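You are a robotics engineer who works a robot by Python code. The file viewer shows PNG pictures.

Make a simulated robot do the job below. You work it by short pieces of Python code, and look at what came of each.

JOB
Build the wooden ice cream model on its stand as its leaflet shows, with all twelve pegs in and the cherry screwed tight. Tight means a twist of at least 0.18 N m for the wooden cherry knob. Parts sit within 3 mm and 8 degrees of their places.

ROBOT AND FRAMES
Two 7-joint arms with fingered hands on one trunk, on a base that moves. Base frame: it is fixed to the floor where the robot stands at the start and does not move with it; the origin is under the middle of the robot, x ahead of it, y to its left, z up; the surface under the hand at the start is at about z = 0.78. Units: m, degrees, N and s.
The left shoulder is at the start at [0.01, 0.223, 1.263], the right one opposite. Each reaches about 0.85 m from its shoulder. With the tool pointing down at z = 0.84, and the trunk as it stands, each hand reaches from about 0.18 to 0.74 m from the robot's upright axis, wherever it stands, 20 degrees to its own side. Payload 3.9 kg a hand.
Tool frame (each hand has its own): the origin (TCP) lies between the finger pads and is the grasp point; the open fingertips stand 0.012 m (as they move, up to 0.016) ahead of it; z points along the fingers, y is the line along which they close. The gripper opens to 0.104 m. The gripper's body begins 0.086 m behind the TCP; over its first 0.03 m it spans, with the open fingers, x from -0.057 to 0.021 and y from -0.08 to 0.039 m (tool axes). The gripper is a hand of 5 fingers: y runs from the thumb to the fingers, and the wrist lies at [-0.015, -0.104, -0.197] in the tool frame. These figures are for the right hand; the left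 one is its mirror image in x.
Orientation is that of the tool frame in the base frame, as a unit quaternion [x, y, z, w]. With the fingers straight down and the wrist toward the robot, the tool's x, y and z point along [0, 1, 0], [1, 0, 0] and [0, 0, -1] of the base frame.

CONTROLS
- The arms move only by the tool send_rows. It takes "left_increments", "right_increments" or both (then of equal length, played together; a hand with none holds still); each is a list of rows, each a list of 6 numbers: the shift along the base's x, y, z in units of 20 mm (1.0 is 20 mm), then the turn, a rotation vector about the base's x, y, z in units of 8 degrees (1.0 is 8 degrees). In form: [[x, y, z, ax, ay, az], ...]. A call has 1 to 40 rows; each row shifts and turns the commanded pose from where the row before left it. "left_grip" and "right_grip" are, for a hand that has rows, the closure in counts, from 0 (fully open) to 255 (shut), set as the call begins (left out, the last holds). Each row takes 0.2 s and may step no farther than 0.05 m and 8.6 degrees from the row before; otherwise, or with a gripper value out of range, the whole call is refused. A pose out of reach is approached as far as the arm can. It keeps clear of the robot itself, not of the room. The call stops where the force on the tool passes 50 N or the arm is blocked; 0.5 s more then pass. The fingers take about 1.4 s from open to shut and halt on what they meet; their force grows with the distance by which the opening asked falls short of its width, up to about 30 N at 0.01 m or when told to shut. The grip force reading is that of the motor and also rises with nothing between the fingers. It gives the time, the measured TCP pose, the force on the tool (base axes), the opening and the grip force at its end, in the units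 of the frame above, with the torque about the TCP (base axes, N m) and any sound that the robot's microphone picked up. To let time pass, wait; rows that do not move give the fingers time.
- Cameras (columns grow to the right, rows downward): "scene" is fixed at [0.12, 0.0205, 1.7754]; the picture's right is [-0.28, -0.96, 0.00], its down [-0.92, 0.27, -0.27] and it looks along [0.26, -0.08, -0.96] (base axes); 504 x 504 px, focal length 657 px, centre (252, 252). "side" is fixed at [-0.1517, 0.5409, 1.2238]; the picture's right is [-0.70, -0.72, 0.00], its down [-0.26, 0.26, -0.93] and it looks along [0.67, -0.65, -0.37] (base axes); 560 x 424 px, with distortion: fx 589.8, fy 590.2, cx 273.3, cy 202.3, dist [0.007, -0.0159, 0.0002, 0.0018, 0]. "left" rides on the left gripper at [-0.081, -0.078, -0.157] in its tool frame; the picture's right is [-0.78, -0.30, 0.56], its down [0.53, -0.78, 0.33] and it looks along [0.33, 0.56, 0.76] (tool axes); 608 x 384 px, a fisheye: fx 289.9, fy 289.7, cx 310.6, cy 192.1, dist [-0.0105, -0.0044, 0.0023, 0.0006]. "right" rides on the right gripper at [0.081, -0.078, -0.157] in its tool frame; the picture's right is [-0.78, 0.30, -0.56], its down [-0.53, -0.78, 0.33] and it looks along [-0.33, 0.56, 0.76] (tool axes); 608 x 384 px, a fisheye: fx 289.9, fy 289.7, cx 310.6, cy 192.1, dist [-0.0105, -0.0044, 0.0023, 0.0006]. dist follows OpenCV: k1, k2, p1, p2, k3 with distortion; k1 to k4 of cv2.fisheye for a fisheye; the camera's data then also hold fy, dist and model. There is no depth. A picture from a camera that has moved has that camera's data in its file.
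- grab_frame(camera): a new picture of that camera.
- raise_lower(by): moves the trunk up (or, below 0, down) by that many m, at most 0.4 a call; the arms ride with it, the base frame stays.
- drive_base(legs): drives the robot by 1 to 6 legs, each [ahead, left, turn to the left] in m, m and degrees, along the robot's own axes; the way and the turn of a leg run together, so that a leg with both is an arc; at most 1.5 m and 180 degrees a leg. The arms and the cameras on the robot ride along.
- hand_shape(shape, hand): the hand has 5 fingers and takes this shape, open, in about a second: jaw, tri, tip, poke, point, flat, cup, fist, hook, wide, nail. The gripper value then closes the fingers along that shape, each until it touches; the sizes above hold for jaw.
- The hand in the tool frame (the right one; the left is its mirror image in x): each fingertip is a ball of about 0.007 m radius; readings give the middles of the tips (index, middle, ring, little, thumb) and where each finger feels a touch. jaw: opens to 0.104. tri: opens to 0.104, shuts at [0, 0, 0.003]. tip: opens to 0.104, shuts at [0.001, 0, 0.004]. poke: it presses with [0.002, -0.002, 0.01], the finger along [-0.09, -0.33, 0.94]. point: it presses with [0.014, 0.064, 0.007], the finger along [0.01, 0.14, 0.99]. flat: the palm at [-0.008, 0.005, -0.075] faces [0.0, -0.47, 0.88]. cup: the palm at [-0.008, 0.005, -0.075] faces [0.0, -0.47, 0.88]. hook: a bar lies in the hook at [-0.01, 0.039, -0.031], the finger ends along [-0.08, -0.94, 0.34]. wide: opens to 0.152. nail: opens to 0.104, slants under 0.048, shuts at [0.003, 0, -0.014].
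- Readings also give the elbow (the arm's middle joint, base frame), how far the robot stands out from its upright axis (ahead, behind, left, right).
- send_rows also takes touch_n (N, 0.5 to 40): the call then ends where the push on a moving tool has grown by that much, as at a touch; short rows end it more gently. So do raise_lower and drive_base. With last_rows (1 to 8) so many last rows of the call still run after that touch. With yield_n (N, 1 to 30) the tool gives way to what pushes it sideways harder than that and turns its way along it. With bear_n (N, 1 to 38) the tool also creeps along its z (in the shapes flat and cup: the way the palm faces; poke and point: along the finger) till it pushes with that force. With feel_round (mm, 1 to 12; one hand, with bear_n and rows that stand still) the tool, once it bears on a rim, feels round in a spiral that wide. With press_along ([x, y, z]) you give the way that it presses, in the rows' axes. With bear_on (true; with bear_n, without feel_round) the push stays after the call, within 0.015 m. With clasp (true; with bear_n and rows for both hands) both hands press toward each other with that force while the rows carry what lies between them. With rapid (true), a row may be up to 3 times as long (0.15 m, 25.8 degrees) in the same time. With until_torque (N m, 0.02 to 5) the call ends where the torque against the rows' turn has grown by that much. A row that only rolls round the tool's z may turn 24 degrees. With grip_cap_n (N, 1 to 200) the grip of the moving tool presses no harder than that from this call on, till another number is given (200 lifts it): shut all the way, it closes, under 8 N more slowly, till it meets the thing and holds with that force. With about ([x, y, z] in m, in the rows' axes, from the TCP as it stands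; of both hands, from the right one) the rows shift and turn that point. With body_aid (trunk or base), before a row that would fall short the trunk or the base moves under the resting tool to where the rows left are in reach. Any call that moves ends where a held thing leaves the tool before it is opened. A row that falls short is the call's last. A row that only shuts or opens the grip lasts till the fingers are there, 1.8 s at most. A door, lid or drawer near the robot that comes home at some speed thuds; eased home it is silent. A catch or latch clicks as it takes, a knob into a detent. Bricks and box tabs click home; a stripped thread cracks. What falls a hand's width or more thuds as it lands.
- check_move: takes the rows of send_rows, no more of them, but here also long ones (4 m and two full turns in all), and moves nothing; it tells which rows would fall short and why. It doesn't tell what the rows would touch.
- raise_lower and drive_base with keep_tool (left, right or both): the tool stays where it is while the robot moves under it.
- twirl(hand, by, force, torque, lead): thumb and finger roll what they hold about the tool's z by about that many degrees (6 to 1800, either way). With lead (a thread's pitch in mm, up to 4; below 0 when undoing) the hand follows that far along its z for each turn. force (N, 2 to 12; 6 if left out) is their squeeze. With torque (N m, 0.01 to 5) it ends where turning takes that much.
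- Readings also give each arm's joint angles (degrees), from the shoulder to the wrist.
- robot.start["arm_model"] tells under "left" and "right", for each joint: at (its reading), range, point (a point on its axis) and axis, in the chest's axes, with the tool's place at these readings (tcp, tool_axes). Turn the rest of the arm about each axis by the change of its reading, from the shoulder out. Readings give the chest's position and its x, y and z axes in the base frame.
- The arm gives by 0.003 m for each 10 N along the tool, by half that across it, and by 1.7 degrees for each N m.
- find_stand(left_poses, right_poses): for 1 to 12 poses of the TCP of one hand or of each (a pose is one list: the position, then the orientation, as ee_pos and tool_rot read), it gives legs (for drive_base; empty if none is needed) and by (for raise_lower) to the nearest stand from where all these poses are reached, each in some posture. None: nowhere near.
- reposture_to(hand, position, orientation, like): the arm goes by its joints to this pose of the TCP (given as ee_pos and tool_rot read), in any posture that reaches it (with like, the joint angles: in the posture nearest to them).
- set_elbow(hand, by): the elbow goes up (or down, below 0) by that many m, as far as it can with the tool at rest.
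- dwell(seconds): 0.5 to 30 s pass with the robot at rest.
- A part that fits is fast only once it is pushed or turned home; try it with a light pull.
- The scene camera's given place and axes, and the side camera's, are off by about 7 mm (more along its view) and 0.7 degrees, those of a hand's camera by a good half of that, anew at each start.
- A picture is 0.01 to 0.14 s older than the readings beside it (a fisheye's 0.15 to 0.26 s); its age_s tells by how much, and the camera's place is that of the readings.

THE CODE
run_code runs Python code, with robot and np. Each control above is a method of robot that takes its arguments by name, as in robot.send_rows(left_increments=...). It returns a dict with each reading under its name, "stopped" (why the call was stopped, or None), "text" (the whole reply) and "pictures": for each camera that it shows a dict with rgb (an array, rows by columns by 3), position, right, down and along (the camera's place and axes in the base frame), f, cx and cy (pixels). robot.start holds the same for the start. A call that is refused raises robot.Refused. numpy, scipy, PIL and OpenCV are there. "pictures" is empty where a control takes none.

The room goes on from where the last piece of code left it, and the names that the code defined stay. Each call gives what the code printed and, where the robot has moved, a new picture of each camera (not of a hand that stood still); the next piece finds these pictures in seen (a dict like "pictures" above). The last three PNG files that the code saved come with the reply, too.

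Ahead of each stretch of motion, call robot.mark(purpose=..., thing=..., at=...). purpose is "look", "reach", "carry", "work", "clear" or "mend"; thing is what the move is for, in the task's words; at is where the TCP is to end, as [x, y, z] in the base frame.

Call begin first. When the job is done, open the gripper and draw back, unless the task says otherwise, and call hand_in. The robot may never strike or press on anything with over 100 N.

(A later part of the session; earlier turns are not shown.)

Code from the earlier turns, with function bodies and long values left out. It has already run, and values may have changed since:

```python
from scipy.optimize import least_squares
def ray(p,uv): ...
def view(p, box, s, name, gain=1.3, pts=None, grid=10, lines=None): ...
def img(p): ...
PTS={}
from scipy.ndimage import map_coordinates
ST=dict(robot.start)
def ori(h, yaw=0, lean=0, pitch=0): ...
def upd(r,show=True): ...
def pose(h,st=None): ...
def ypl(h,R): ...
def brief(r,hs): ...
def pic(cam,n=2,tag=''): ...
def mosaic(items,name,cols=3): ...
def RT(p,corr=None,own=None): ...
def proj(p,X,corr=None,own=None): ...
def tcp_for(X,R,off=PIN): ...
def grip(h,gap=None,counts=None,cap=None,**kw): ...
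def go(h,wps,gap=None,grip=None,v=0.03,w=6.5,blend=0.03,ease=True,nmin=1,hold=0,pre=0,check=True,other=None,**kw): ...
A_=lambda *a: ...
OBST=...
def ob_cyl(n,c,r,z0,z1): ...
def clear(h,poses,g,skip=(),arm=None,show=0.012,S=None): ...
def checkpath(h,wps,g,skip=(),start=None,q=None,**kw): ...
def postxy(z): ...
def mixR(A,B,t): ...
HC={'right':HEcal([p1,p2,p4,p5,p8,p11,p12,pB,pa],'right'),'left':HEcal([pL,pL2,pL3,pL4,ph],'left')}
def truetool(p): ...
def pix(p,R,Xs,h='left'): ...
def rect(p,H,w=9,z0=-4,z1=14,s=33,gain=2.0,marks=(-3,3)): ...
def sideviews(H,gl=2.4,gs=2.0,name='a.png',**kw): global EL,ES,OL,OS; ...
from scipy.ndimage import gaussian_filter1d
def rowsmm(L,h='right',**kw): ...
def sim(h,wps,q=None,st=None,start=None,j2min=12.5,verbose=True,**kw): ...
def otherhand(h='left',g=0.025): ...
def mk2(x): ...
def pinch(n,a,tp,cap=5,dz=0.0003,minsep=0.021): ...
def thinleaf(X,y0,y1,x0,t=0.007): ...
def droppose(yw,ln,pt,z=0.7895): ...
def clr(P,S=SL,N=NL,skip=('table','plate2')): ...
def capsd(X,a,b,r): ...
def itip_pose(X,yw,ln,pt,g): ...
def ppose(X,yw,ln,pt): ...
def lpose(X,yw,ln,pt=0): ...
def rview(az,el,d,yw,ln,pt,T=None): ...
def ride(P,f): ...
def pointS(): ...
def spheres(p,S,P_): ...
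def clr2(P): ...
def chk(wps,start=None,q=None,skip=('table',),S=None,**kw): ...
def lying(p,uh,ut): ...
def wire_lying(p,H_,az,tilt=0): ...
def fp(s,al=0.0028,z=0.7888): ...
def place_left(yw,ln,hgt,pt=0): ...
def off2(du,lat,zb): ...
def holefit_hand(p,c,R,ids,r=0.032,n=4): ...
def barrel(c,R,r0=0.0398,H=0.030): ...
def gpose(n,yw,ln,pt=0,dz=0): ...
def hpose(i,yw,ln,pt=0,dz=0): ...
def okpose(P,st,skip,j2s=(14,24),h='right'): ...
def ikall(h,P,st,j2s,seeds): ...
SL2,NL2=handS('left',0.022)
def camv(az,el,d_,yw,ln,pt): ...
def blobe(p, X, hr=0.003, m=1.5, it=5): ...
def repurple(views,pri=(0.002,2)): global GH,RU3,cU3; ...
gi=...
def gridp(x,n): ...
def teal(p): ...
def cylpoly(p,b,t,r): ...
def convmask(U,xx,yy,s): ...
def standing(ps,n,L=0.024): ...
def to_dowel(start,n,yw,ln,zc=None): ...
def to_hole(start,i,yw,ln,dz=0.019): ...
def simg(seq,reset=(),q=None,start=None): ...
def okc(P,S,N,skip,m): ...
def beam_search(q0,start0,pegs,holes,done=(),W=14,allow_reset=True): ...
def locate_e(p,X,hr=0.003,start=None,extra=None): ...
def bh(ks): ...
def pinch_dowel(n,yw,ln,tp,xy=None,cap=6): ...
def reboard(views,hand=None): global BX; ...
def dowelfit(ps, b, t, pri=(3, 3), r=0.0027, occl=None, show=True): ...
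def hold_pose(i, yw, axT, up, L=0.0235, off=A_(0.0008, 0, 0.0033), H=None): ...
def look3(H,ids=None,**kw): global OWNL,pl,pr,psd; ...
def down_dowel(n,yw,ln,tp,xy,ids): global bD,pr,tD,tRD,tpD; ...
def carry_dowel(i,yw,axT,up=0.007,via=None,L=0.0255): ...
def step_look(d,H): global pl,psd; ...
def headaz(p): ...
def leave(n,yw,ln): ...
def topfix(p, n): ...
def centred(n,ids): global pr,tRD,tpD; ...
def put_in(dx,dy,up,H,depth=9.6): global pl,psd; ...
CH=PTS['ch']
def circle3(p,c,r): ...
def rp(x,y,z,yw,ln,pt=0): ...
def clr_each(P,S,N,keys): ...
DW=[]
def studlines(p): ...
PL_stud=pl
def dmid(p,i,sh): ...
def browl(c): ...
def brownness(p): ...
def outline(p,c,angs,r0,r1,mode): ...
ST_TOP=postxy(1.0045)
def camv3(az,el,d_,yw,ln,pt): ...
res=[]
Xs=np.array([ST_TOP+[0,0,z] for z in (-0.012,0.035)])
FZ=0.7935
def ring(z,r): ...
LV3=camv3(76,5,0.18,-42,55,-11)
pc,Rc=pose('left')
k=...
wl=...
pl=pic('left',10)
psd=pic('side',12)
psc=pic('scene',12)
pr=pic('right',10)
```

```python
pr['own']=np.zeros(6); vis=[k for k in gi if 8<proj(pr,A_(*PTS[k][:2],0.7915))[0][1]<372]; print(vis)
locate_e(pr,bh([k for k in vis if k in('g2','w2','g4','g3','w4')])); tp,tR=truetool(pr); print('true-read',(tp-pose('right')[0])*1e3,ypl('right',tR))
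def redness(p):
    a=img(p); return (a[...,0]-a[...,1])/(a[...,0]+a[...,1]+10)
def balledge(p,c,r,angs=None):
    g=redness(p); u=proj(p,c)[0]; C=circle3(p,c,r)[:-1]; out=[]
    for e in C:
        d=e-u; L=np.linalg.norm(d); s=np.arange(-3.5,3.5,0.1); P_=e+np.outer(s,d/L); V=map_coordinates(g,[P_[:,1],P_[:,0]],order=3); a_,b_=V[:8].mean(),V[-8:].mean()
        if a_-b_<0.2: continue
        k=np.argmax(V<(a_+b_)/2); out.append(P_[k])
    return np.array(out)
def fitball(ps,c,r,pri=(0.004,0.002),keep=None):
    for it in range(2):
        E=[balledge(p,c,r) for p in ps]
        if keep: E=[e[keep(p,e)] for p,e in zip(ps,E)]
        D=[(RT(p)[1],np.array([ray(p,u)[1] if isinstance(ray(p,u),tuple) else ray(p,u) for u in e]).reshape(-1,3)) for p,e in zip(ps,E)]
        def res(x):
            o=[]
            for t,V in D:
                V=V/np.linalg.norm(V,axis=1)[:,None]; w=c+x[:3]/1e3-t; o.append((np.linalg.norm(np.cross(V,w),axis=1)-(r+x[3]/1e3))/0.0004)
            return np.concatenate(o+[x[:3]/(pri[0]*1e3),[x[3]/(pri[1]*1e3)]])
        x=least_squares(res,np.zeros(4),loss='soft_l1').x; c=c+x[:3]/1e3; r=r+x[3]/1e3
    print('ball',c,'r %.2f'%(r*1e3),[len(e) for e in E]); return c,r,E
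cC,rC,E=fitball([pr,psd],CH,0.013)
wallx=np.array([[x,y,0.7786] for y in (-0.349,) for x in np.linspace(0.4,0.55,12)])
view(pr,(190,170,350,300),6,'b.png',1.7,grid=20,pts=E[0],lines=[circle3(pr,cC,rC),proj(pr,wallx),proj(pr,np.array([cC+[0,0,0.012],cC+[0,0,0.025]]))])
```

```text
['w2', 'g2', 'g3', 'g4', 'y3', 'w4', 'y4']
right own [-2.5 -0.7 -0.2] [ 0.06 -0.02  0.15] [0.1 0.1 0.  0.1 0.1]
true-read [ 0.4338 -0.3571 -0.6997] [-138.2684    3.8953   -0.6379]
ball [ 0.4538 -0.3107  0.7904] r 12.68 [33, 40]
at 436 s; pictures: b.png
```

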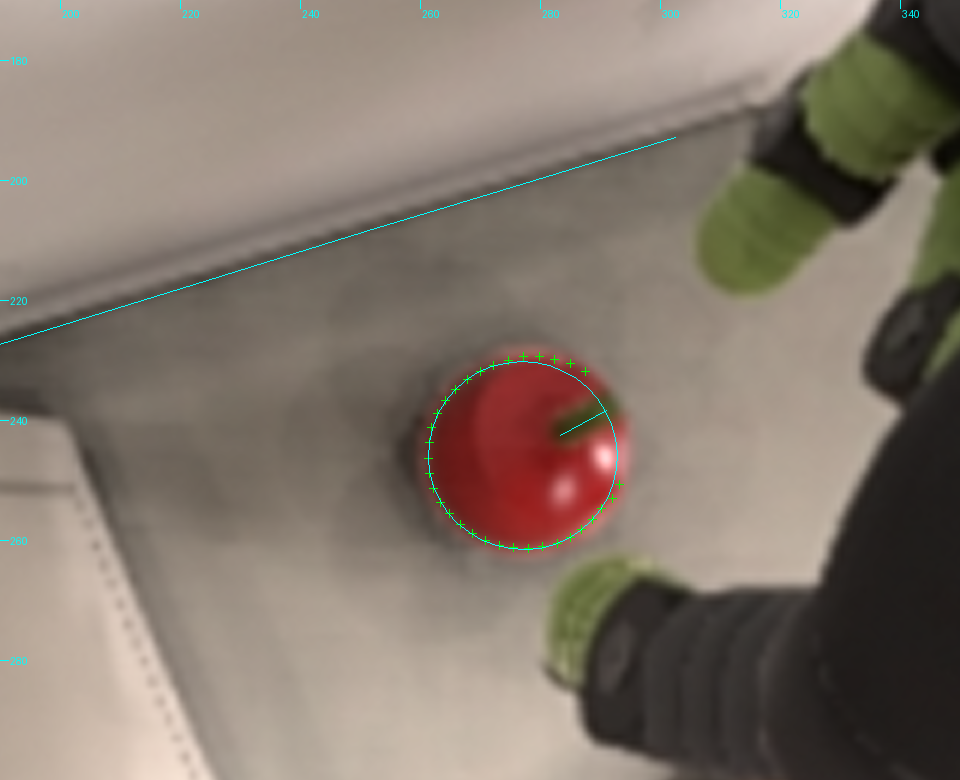

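```python
OBST.pop('hand',None)
cC=A_(0.4537,-0.3104,0.7912)
pc,Rc=pose('right'); tg=tcp_for(cC,tR,A_(0.0002,-0.0003,0.0035)); d=tg-tp; print(d*1e3)
clear('right',[(tg,tR)],0.036,skip=('cherry',))
robot.mark(purpose='reach',thing='cherry',at=(pc+d).tolist())
r=go('right',[(pc+d*[0.6,0.6,0.45],Rc),(pc+d*[1,1,0.75],Rc),(pc+d,Rc)],v=0.005,blend=0.003,ease=False,touch_n=3,hold=1)
pr=pic('right',8); pr['own']=np.zeros(6); vis=[k for k in ('g2','w2','g4','g3','w4','y4') if 8<proj(pr,A_(*PTS[k][:2],0.7915))[0][1]<372]
view(pr,(230,170,400,384),4.5,'b.png',1.7,grid=20,pts=proj(pr,np.array(bh(vis))),lines=[circle3(pr,cC,0.0131)]); print(vis,ST['right_fingertips'])
```

```text
[ -2.4198  -4.5904 -41.0188]
   clear: [('table', 4.8, 'ttip', 0), ('wall', 6.0, 'index', 0)]
t 438.7 right [ 0.4511 -0.3094  0.7951] yaw/lean/pitch [-138.17    3.72   -0.47] F [-0.6, 0.6, -0.3] T [0.02, 0.02, 0.02] gap 0.0359 gf 0.0 
   q [47.6, 11.1, 13.7, 32.3, -36.4, -98.0, 122.9] elbow [0.228, -0.1287, 1.0622] stopped None
   > right joints allow a turn about the tool's z of: [0.0, -210.0]
   > stops so far: 1
['g2', 'g4', 'g3', 'w4', 'y4'] [[-0.0002, 0.0246, 0.0044], [-0.0085, -0.0041, -0.0479], [-0.0247, -0.007, -0.0549], [-0.036, -0.0075, -0.062], [0.0001, -0.026, 0.0029]]
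at 439 s; pictures: scene, right, side, b.png
```

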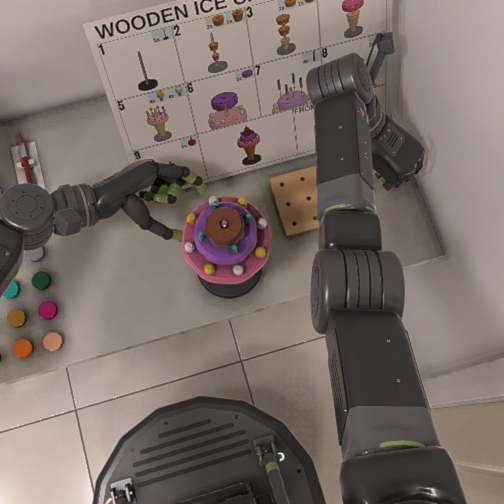

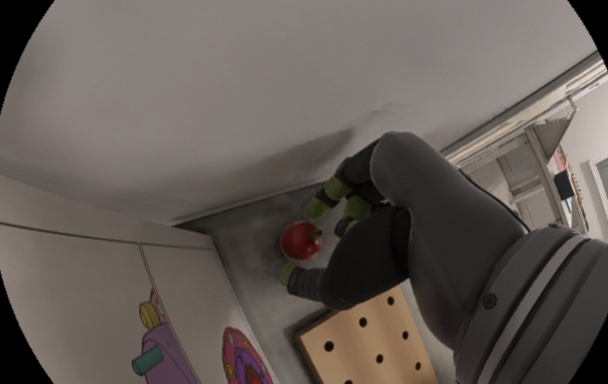

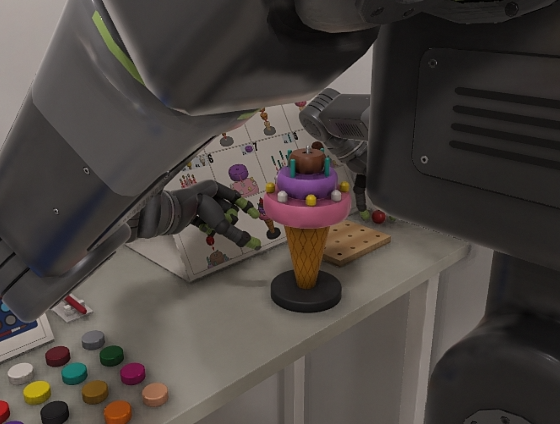

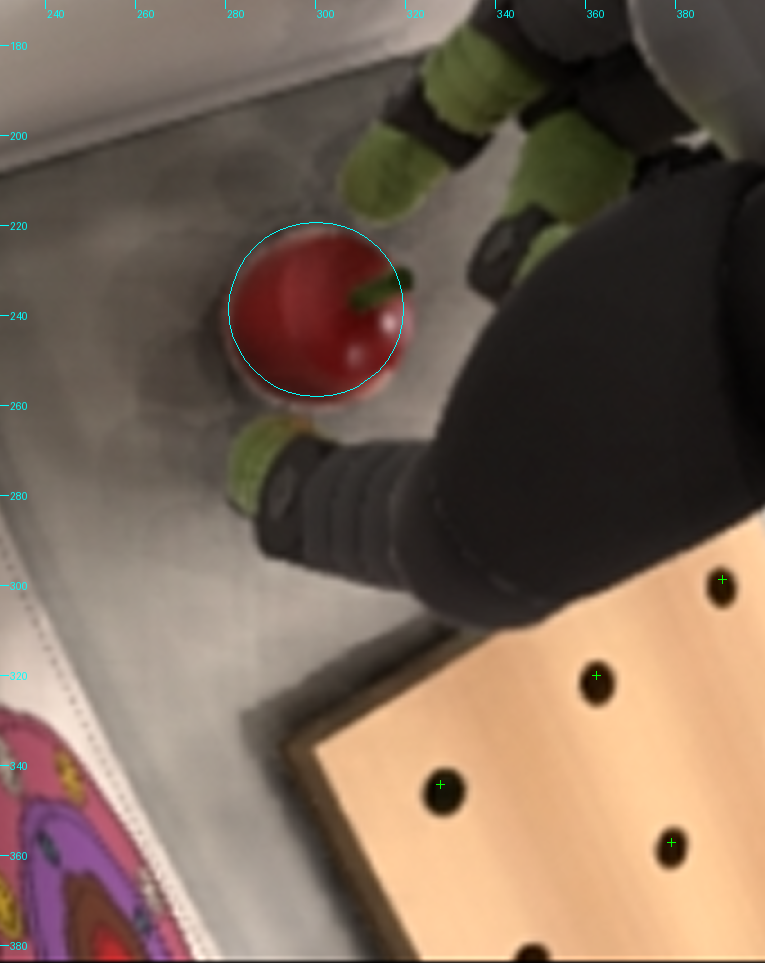

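```python
locate_e(pr,bh(vis)); tp,tR=truetool(pr); psd=pic('side',10)
cC2,rC2,E=fitball([pr],cC,0.0128,pri=(0.0008,0.001))
print('centre in tool',tR.T@(cC2-tp)*1e3,' prior',tR.T@(cC-tp)*1e3, 'tcp z',tp[2]); print(proj(pr,cC2),proj(pr,tp+tR@A_(0,0,0.0035)))
view(psd,(350,190,395,230),16,'a.png',1.8,grid=5,pts=proj(psd,np.array([tp+tR@np.array(ST['right_fingertips'][k]) for k in (0,4)])),lines=[circle3(psd,cC2,rC2)])
```

```text
right own [-1.  -1.9 -1.6] [ 0.09  0.15 -0.02] [0.1 0.  0.  0.  0.1]
ball [ 0.4537 -0.311   0.7913] r 12.84 [34]
centre in tool [ 0.7294 -0.8382  4.4326]  prior [ 0.2722 -1.2349  4.5382] tcp z 0.7957261021994009
[[300.8665 240.7345]] [[302.8328 239.9174]]
at 439 s; pictures: a.png
```

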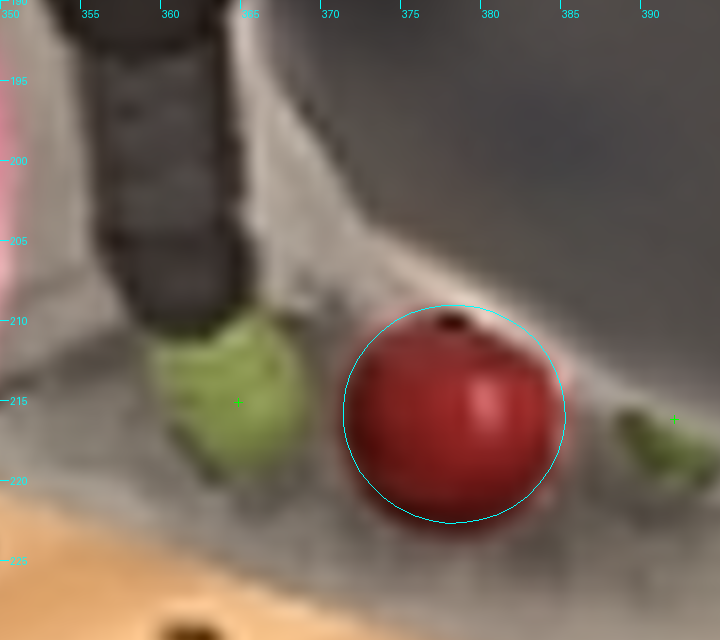

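```python
dd=tR@A_(0.0005,0,0)+[0,0,-0.0018]
r=upd(robot.send_rows(right_increments=[[*(dd*50),0,0,0]]+[[0]*6]*5,right_grip=255,grip_cap_n=6),False); brief(r,['right']); print(r['right_fingertips'])
pr=pic('right',6); pr['own']=np.zeros(6); locate_e(pr,bh(vis)); tp,tR=truetool(pr); psd=pic('side',8)
cC3,rC3,E=fitball([pr],cC2,0.0128,pri=(0.0008,0.001)); print('centre in tool',tR.T@(cC3-tp)*1e3)
view(pr,(260,190,350,290),8,'b.png',1.8,grid=10,lines=[circle3(pr,cC3,rC3),proj(pr,np.array([cC3+[0,0,0.0125],cC3+[0,0,0.025]]))])
```

```text
t 440.4 right [ 0.4517 -0.311   0.7936] yaw/lean/pitch [-138.17    3.72   -0.47] F [0.1, -0.3, 0.2] T [-0.03, 0.03, -0.02] gap 0.0209 gf 6.0 
   q [48.1, 11.3, 13.7, 30.9, -36.4, -97.2, 123.3] elbow [0.228, -0.1295, 1.0632] stopped None
   > left_mean force: [-0.19, 0.27, 0.21]
   > right_mean force: [0.01, 0.19, 0.1]
   > right_touch: [[0.0003, 0.0125, 0.0031], -, -, -, [0.0012, -0.0136, 0.0022]]
   > right joints allow a turn about the tool's z of: [0.0, -210.0]
   > stops so far: 1
[[-0.0006, 0.0174, 0.0041], [-0.0092, -0.0022, -0.053], [-0.0245, -0.0066, -0.0622], [-0.0345, -0.0082, -0.0668], [0.0003, -0.0189, 0.0031]]
right own [-2.2 -1.1  0.1] [0.   0.09 0.13] [0.1 0.1 0.1 0.1 0.1]
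ball [ 0.4529 -0.3118  0.792 ] r 12.81 [30]
centre in tool [-0.1926  0.3222  0.1569]
at 440 s; pictures: scene, right, side, b.png
```

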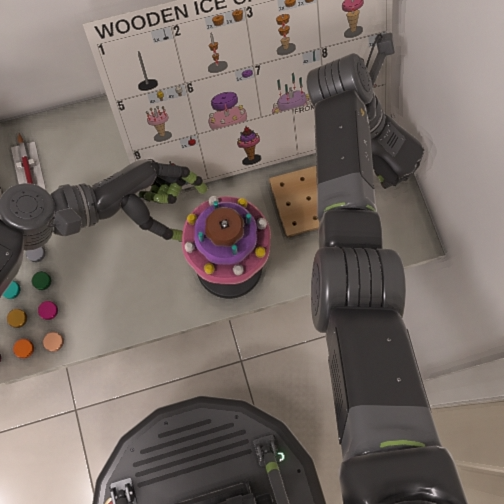

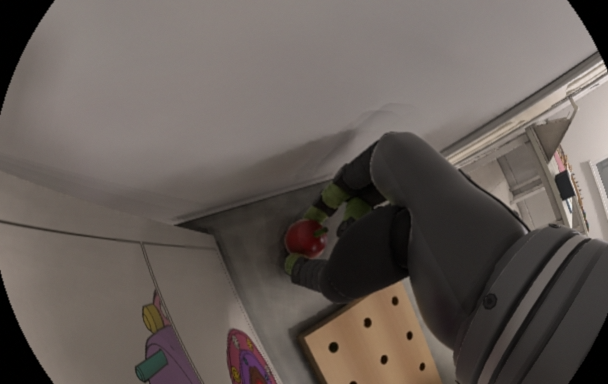

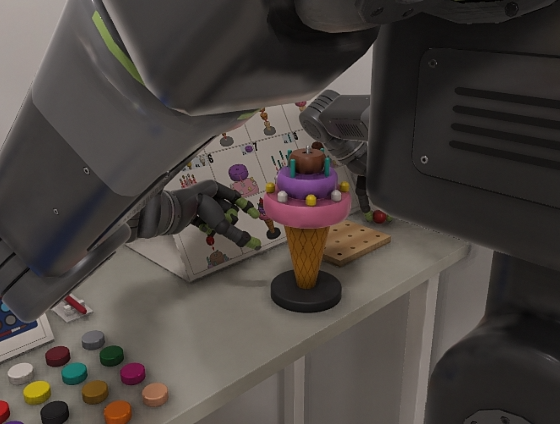

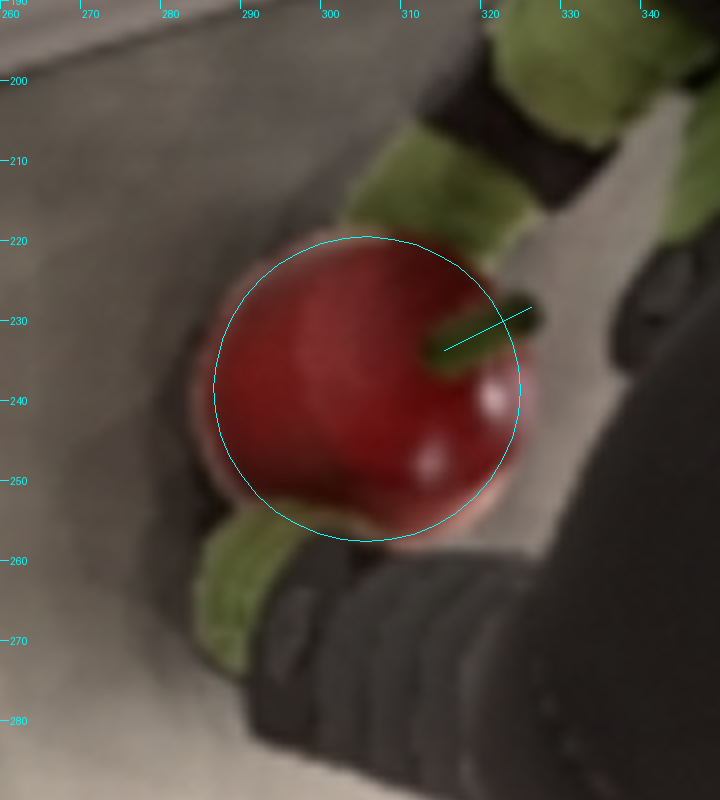

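```python
OBST.pop('cherry',None); otherhand('left',0.06)
pc,Rc=pose('right'); axC=tR.T@A_(0,0,1); offC=A_(0.0003,-0.0003,0.0015); print(axC)
def cherry_pose(yw,X):
    x=least_squares(lambda x:(ori('right',yw,x[0],x[1])@axC)[:2],[4,0]).x; R=ori('right',yw,*x); return tcp_for(X,R,offC),R
HVC=cherry_pose(40,postxy(1.0245)); print(HVC[0],ypl('right',HVC[1]))
cands={}
for name,mid in dict(a=[rp(0.435,-0.25,0.87,-105,12),rp(0.41,-0.17,0.94,-45,18),rp(0.395,-0.10,1.02,10,12),rp(0.378,-0.05,1.04,33,6)],
                     b=[rp(0.435,-0.25,0.86,-100,14),rp(0.42,-0.17,0.92,-40,22),rp(0.405,-0.10,1.02,15,16),rp(0.38,-0.05,1.04,36,7)],
                     c=[rp(0.44,-0.24,0.87,-105,12),rp(0.43,-0.15,0.95,-50,18),rp(0.415,-0.08,1.03,5,14),rp(0.38,-0.035,1.04,33,6)]).items():
    w=[(pc+[-0.002,0.006,0.035],Rc)]+mid+[HVC]; cands[name]=w; print(name)
    q,o=checkpath('right',w,0.022,skip=('table',),v=0.008,w=3,blend=0.008); print(np.round([x[0] for x in o[::12]]))
for yw in (40,30,20,10,0):
    P=cherry_pose(yw,postxy(1.01)); q2,o2=sim('right',[cherry_pose(40,postxy(1.012)),P],q=q,start=HVC,v=0.005,w=3)
```

```text
[ 0.0655  0.011  -0.9978]
[ 0.3683 -0.0196  1.026 ] [40.      3.7566 -0.6307]
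a
sim end q [ 26.  33. -13. 124.  56. -96.   2.] elbow [ 0.117 -0.242  1.023] | min elbow edge y -0.329 at x 0.09 min wrist y -0.219 limit margin [ 72  24 119  20 107   8  49]
   clear: [('wall', 7.6, 'index', 0)]
[[  48.   11.   14.   32.  -36.  -98.  123.]
 [  28.   10.    4.   78.  -32. -107.  101.]
 [  13.   13.    1.  106.  -20.  -99.   77.]
 [   6.   22.    3.  121.    6.  -90.   55.]
 [  12.   32.    2.  124.   34.  -91.   31.]
 [  24.   36.   -6.  122.   55.  -96.   10.]]
b
sim end q [ 28.  40. -18. 124.  59. -89.   6.] elbow [ 0.116 -0.271  1.047] | min elbow edge y -0.362 at x 0.09 min wrist y -0.219 limit margin [ 69  25 119  20 100  10  49]
   clear: [('wall', 5.2, 'arm', 57)]
[[  48.   11.   14.   32.  -36.  -98.  123.]
 [  27.   10.    4.   76.  -32. -105.  102.]
 [  11.   16.   -1.  104.  -17.  -94.   82.]
 [   3.   26.    1.  117.   10.  -80.   60.]
 [   9.   39.   -0.  119.   42.  -80.   35.]
 [  25.   43.  -10.  118.   63.  -88.   11.]]
c
sim end q [ 25.  31. -11. 124.  55. -98.   0.] elbow [ 0.118 -0.23   1.014] | min elbow edge y -0.304 at x 0.13 min wrist y -0.219 limit margin [ 78  24 119  20 109   8  49]
   clear: [('wall', 7.6, 'index', 0)]
[[  48.   11.   14.   32.  -36.  -98.  123.]
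 [  28.    9.    2.   77.  -32. -107.  102.]
 [  16.   11.   -1.  106.  -22. -100.   77.]
 [  12.   20.   -1.  120.    3.  -94.   55.]
 [  19.   27.   -1.  122.   32.  -96.   31.]
 [  26.   31.   -7.  122.   52.  -99.    9.]]
sim end q [ 23.  31. -11. 124.  53. -96.  -1.] elbow [ 0.108 -0.229  1.009] | min elbow edge y -0.303 at x 0.11 min wrist y -0.109 limit margin [ 89  54 136  20 110  17 171]
sim end q [ 22.  30. -12. 127.  45. -97.   8.] elbow [ 0.104 -0.223  1.003] | min elbow edge y -0.303 at x 0.12 min wrist y -0.109 limit margin [ 88  53 135  17 110  17 164]
sim end q [ 21.  28. -13. 130.  37. -99.  17.] elbow [ 0.102 -0.214  0.997] | min elbow edge y -0.303 at x 0.12 min wrist y -0.109 limit margin [ 87  51 134  14 110  16 155]
sim end q [  23.   31.  -19.  132.   32. -100.   31.] elbow [ 0.107 -0.228  1.008] | min elbow edge y -0.303 at x 0.12 min wrist y -0.109 limit margin [ 87  51 128  12 110  15 141]
sim end q [  29.   38.  -30.  133.   29. -100.   49.] elbow [ 0.122 -0.259  1.04 ] | min elbow edge y -0.333 at x 0.12 min wrist y -0.109 limit margin [ 87  51 117  11 110  15 123]
at 440 s; pictures: none, as the robot has not moved
```

```python
robot.mark(purpose='carry',thing='cherry',at=cherry_pose(40,postxy(1.015))[0].tolist())
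go('right',cands['c'],v=0.024,w=7.5,blend=0.008,hold=3)
pl=pic('left',10); psd=pic('side',10); pr=pic('right',8); psc=pic('scene',4)
pl['own']=np.zeros(6)
view(pl,(420,20,600,200),5,'b.png',1.7,grid=20,pts=proj(pl,np.array([ST_TOP]+[t_ for b_,t_ in DW])))
view(pr,(210,160,380,320),5,'c.png',1.5,grid=20,pts=proj(pr,np.array([ST_TOP]+[t_ for b_,t_ in DW])))
sideviews(ST_TOP,gl=1.9,gs=1.8,w=24,z0=-14,z1=40,s=12,marks=(-2.5,2.5,-13,13))
```

```text
t 446.7 right [ 0.3695 -0.0204  1.0254] yaw/lean/pitch [40.03  3.98 -0.67] F [-0.7, -0.1, -0.5] T [0.02, 0.0, -0.01] gap 0.0205 gf 5.9 
   q [25.6, 32.5, -11.8, 124.2, 55.7, -96.2, 1.4] elbow [0.1165, -0.2361, 1.0207] stopped None
   > left_mean force: [0.31, -0.38, 0.53]
   > right_mean force: [0.32, -0.12, -0.36]
   > right_touch: [[0.0012, 0.0121, 0.0033], -, -, -, [0.0009, -0.013, 0.0012]]
   > right joints allow a turn about the tool's z of: [50.0, -190.0]
   > stops so far: 1
left e [-0.97  0.23  0.  ] side e [-0.73 -0.68  0.  ]
at 447 s; pictures: scene, right, side, b.png, c.png, a.png
```

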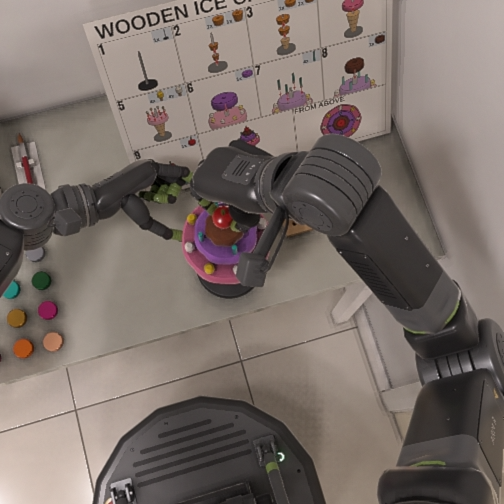

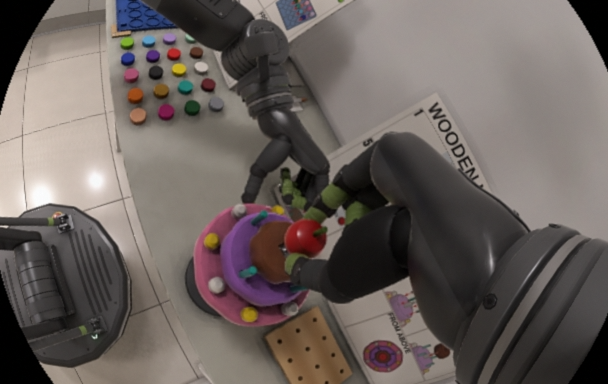

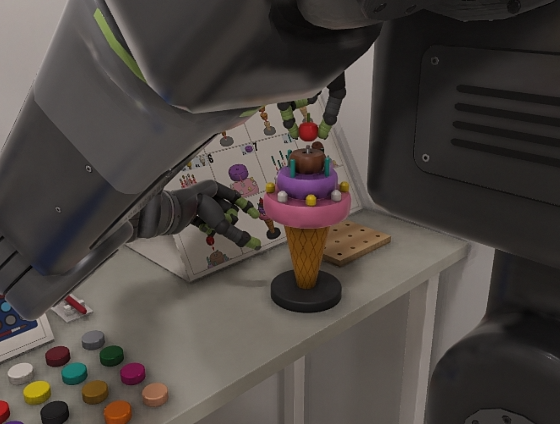

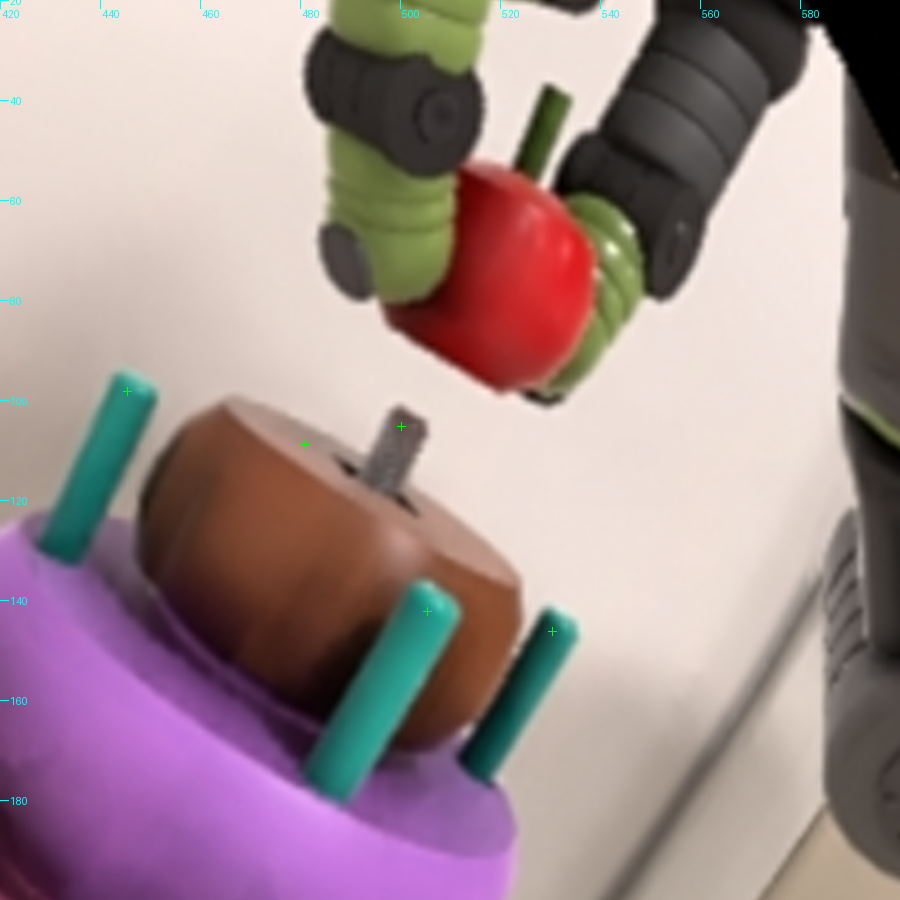

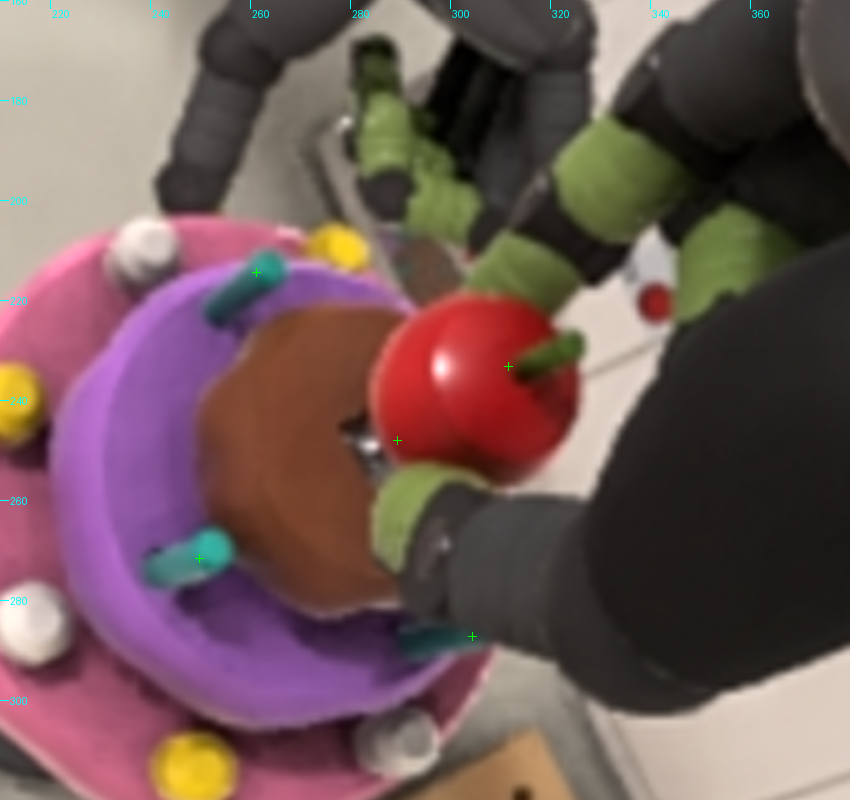

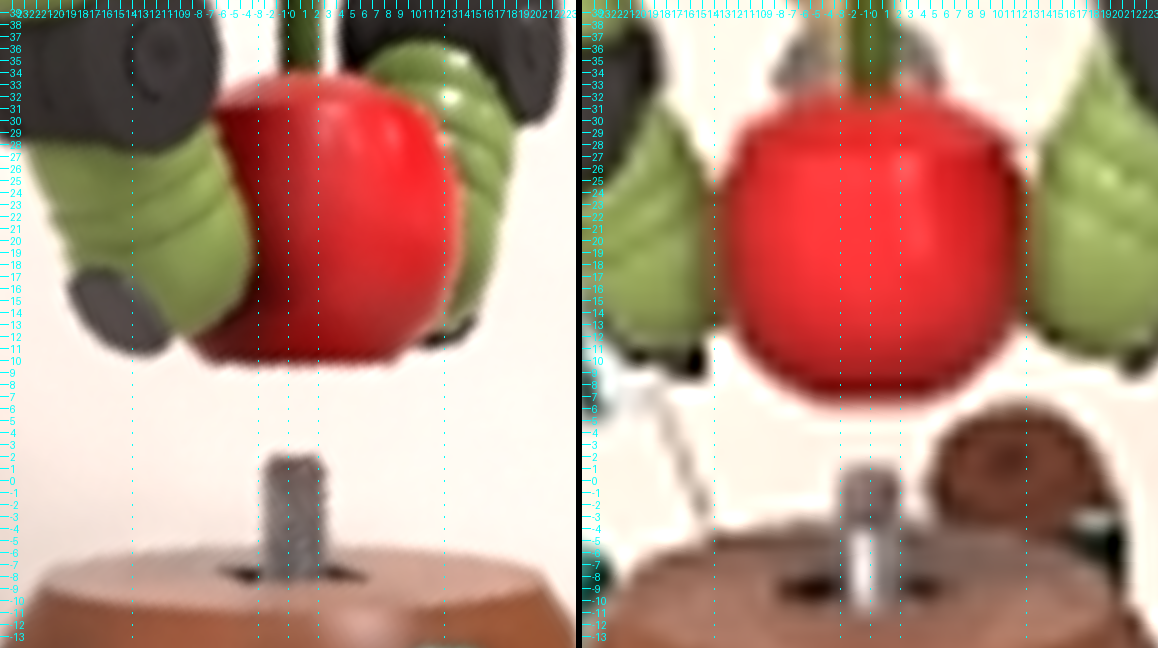

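```python
rowsmm([[0.6,0.2,-3.6],[0,0,-2.2],[0,0,0],[0,0,0]],'right')
pl=pic('left',10); psd=pic('side',10); pl['own']=np.zeros(6)
sideviews(ST_TOP,gl=1.9,gs=1.8,w=16,z0=-12,z1=24,s=18,marks=(-2.5,2.5,-13,13))
im,o_,e_,s_,w_,z1_=rect(PL_stud,ST_TOP,w=5,z0=-13,z1=2,s=60,gain=1.6,marks=()); im.save('b.png')
prof_=o_[:,int(3.6*60):int(6.4*60)].mean((1,2)); z_=2-np.arange(len(prof_))/60; k=(z_<-1.5)&(z_>-10); pp=prof_[k]-gaussian_filter1d(prof_,50)[k]
print([(round(P_,2),round(float(abs((pp*np.exp(2j*np.pi*z_[k]/P_)).mean())),2)) for P_ in (0.7,0.8,0.9,1.0,1.1,1.25,1.4,1.5,1.75,2,2.5,3)])
```

```text
t 447.6 [0.3684, -0.0182, 1.0201] [24.8, 32.4, -12.2, 124.0, 55.1, -95.4, 1.1] F [0.2, -0.4, -0.5] [-0.37, -0.08, 0.05] gf 6.1 None
left e [-0.97  0.23  0.  ] side e [-0.73 -0.68  0.  ]
[(0.7, 0.13), (0.8, 0.18), (0.9, 0.22), (1.0, 0.83), (1.1, 0.06), (1.25, 0.17), (1.4, 0.34), (1.5, 0.16), (1.75, 0.47), (2, 0.55), (2.5, 0.24), (3, 0.68)]
at 448 s; pictures: scene, right, side, a.png, b.png
```

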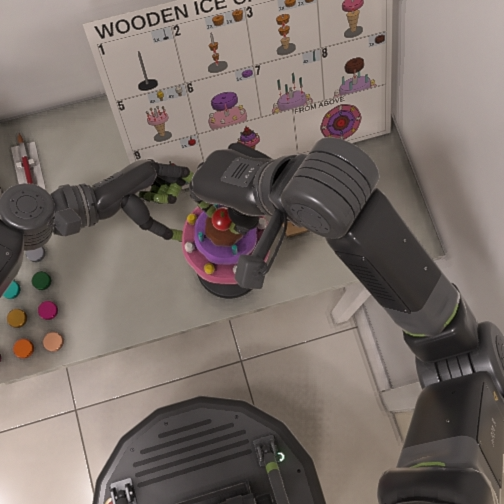

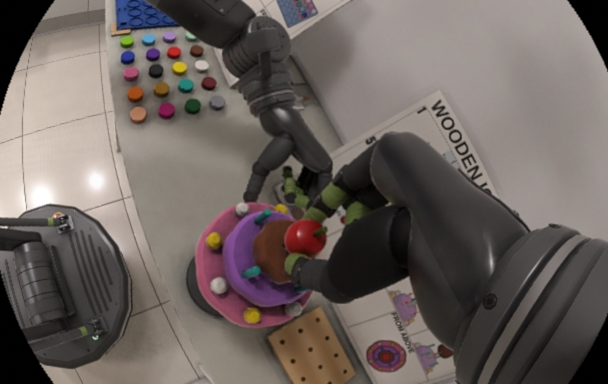

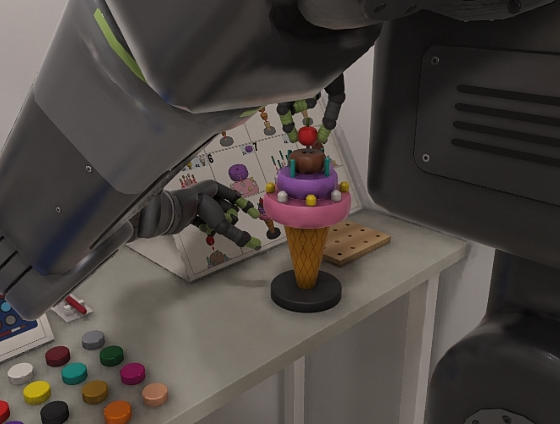

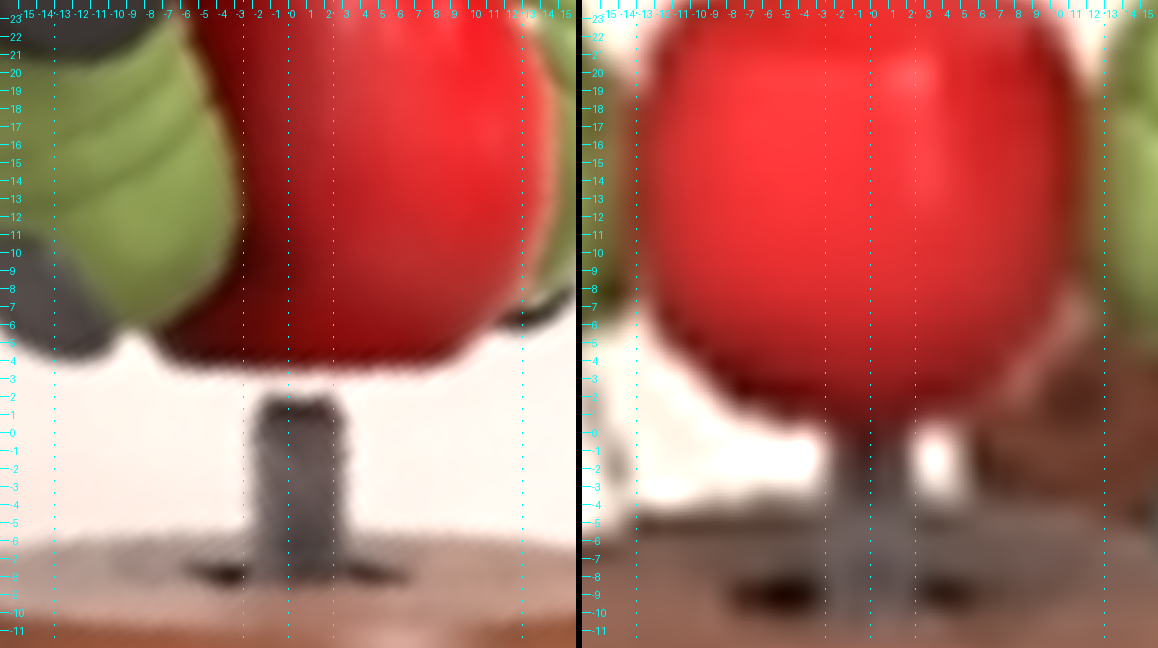

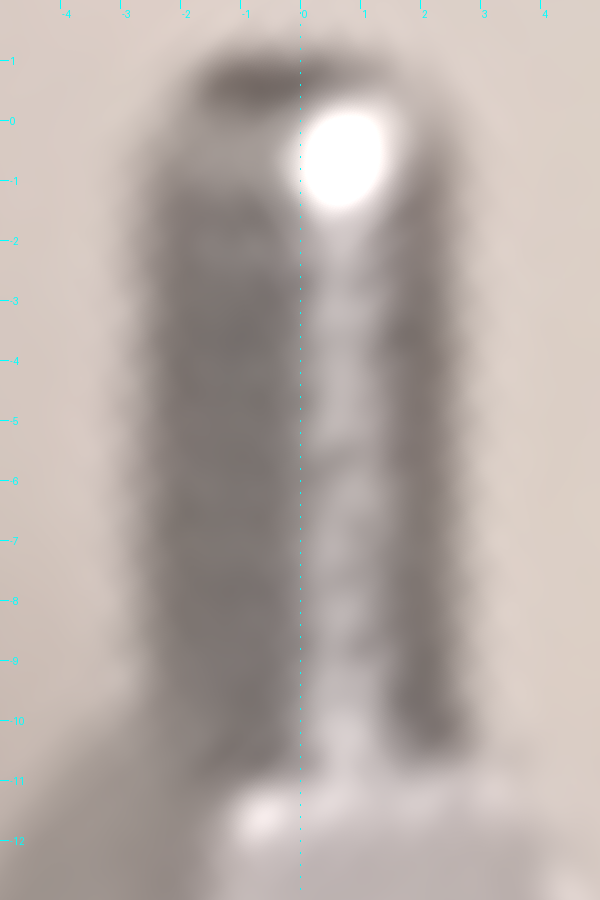

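```python
rowsmm([[0.5,-1.1,-0.2],[0,0,-0.4]]+[[0,0,-0.7]]*10,'right',touch_n=2.5); print(ST.get('right_touch'))
pl=pic('left',8); psd=pic('side',8); pl['own']=np.zeros(6)
sideviews(ST_TOP,gl=1.9,gs=1.8,w=16,z0=-12,z1=40,s=16,marks=(-2.5,2.5,-13,13))
```

```text
t 450.8 [0.3685, -0.0192, 1.0123] [23.8, 32.5, -12.3, 123.4, 54.5, -94.1, 0.2] F [-1.9, -0.7, 0.6] None gf 6.1 stopped in row 12 (right hand): the force on the tool changed by as much as was asked; the commanded pose now lies on the row's line, as far along as the tool got
[[-0.0006, 0.0108, 0.0026], None, None, None, [0.0008, -0.0138, 0.0017]]
left e [-0.97  0.23  0.  ] side e [-0.73 -0.68  0.  ]
at 451 s; pictures: scene, right, side, a.png
```

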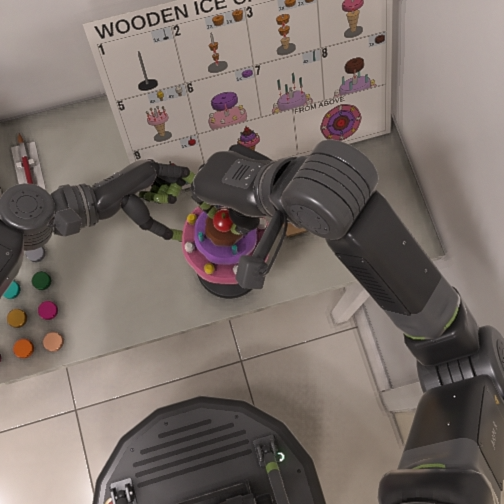

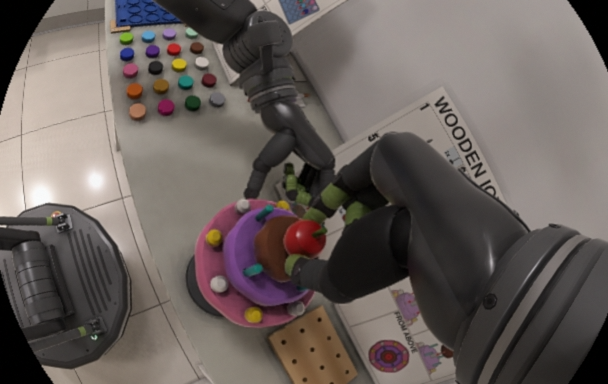

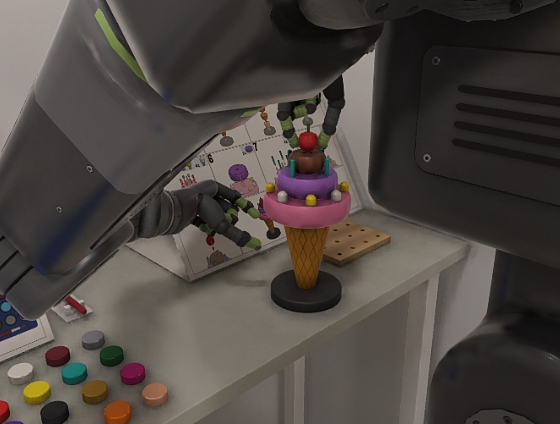

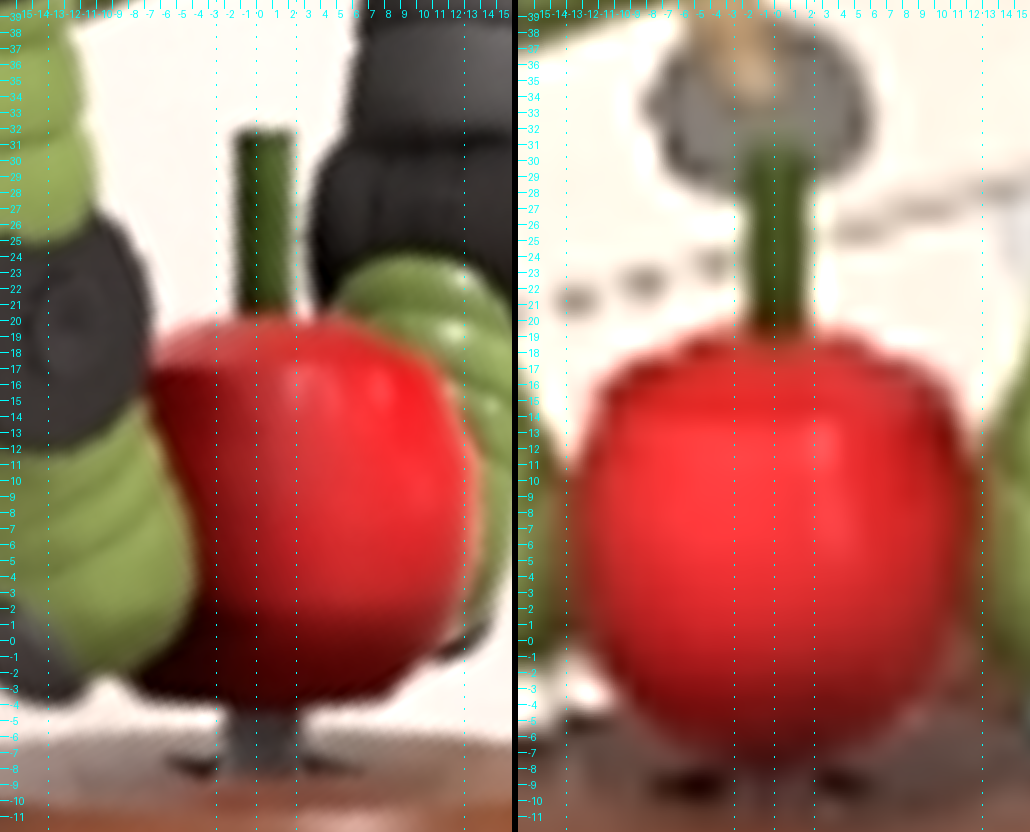

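```python
robot.mark(purpose='work',thing='cherry',at=(pose('right')[0]-[0,0,0.004]).tolist())
r=upd(robot.send_rows(right_increments=[[-0.04,-0.025,0,0,0,0]]+[[0]*6]*3,bear_n=2.5,press_along=[0,0,-1]),False); brief(r,['right'])
def cherry_look(n=8):
    global pl,psd
    pl=pic('left',n); psd=pic('side',n); pl['own']=np.zeros(6)
    sideviews(ST_TOP,gl=1.9,gs=1.8,w=16,z0=-12,z1=40,s=16,marks=(-2.5,2.5,-13,13))
    # top of the stem in the left view
    g=OL[:,int((16-0.5)*16):int((16+1.5)*16)].mean((1,2)); z=40-np.arange(len(g))/16; k=(z>22); lo_,hi_=g[k].min(),g[:20].mean(); print('stem top %.2f'%z[k][np.argmax(g[k]<(lo_+hi_)/2)])
cherry_look()
```

```text
t 451.7 right [ 0.3682 -0.0197  1.0123] yaw/lean/pitch [40.02  3.93 -0.83] F [-0.1, 1.1, 3.1] T [0.03, -0.01, -0.01] gap 0.0196 gf 6.3 
   q [23.5, 32.6, -12.1, 123.5, 54.6, -93.9, 0.0] elbow [0.1077, -0.2372, 1.0167] stopped None
   > left_mean force: [0.26, 0.13, -0.04]
   > right_mean force: [-0.16, 1.2, 1.87]
   > right_touch: [[0.0002, 0.0117, 0.0048], -, -, -, [0.0, -0.0129, 0.0036]]
   > right joints allow a turn about the tool's z of: [50.0, -190.0]
   > stops so far: 1
left e [-0.97  0.23  0.  ] side e [-0.73 -0.68  0.  ]
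stem top 31.50
at 452 s; pictures: scene, side, a.png
```

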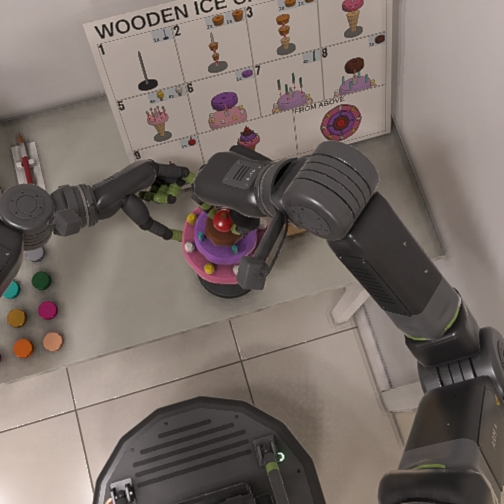

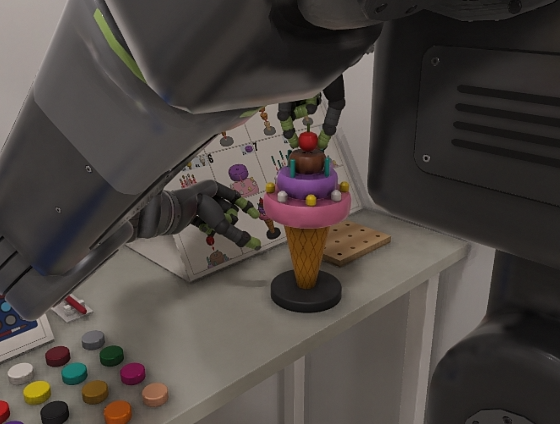

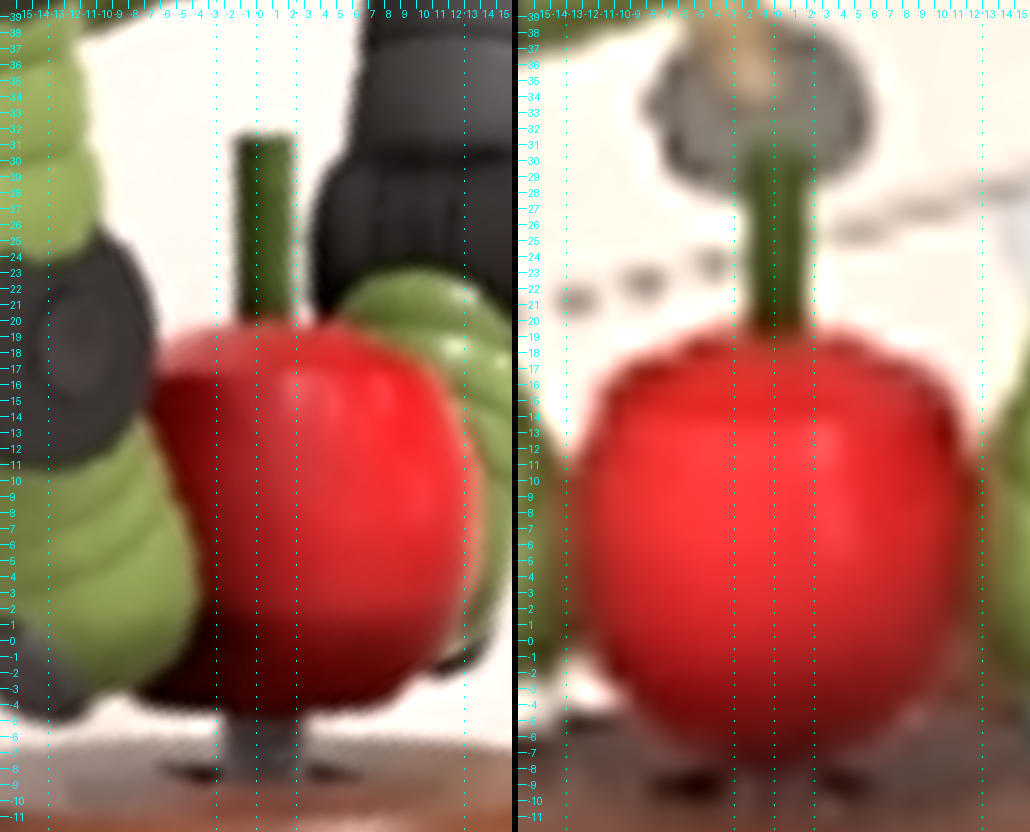

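```python
PL_fix=dict(pl)
def cherry_look(n=8):
    global pl,psd
    new=pic('left',n); pl=dict(PL_fix); pl['rgb']=new['rgb']; pl['f32']=new['f32']; psd=pic('side',n)
    sideviews(ST_TOP,gl=1.9,gs=1.8,w=16,z0=-12,z1=40,s=16,marks=(-2.5,2.5,-13,13))
    g=OL[:,int((16-0.5)*16):int((16+1.5)*16)].mean((1,2)); z=40-np.arange(len(g))/16; k=(z>21); lo_,hi_=g[k].min(),g[:20].mean(); print('stem top %.2f'%z[k][np.argmax(g[k]<(lo_+hi_)/2)])
r=upd(robot.twirl(hand='right',by=360,force=5,torque=0.1,lead=1.0),False); brief(r,['right']); print(r['right_fingertips'])
cherry_look()
```

```text
t 472.2 right [ 0.3691 -0.0194  1.0101] yaw/lean/pitch [39.92  3.98 -0.67] F [0.1, -0.6, 0.1] T [-0.04, 0.01, 0.01] gap 0.023 gf 0.1 
   q [23.1, 32.7, -12.1, 123.6, 54.5, -93.7, -0.1] elbow [0.1034, -0.2367, 1.0142] stopped None
   > stops so far: 1
   > fingers rolled: 359.0
   > strokes: 10
[[0.0076, 0.0195, 0.005], [-0.008, -0.0021, -0.051], [-0.0245, -0.0067, -0.0591], [-0.0373, -0.0071, -0.0658], [-0.0087, -0.0209, 0.0033]]
left e [-0.97  0.23  0.  ] side e [-0.73 -0.68  0.  ]
stem top 30.50
at 472 s; pictures: scene, right, side, a.png
```

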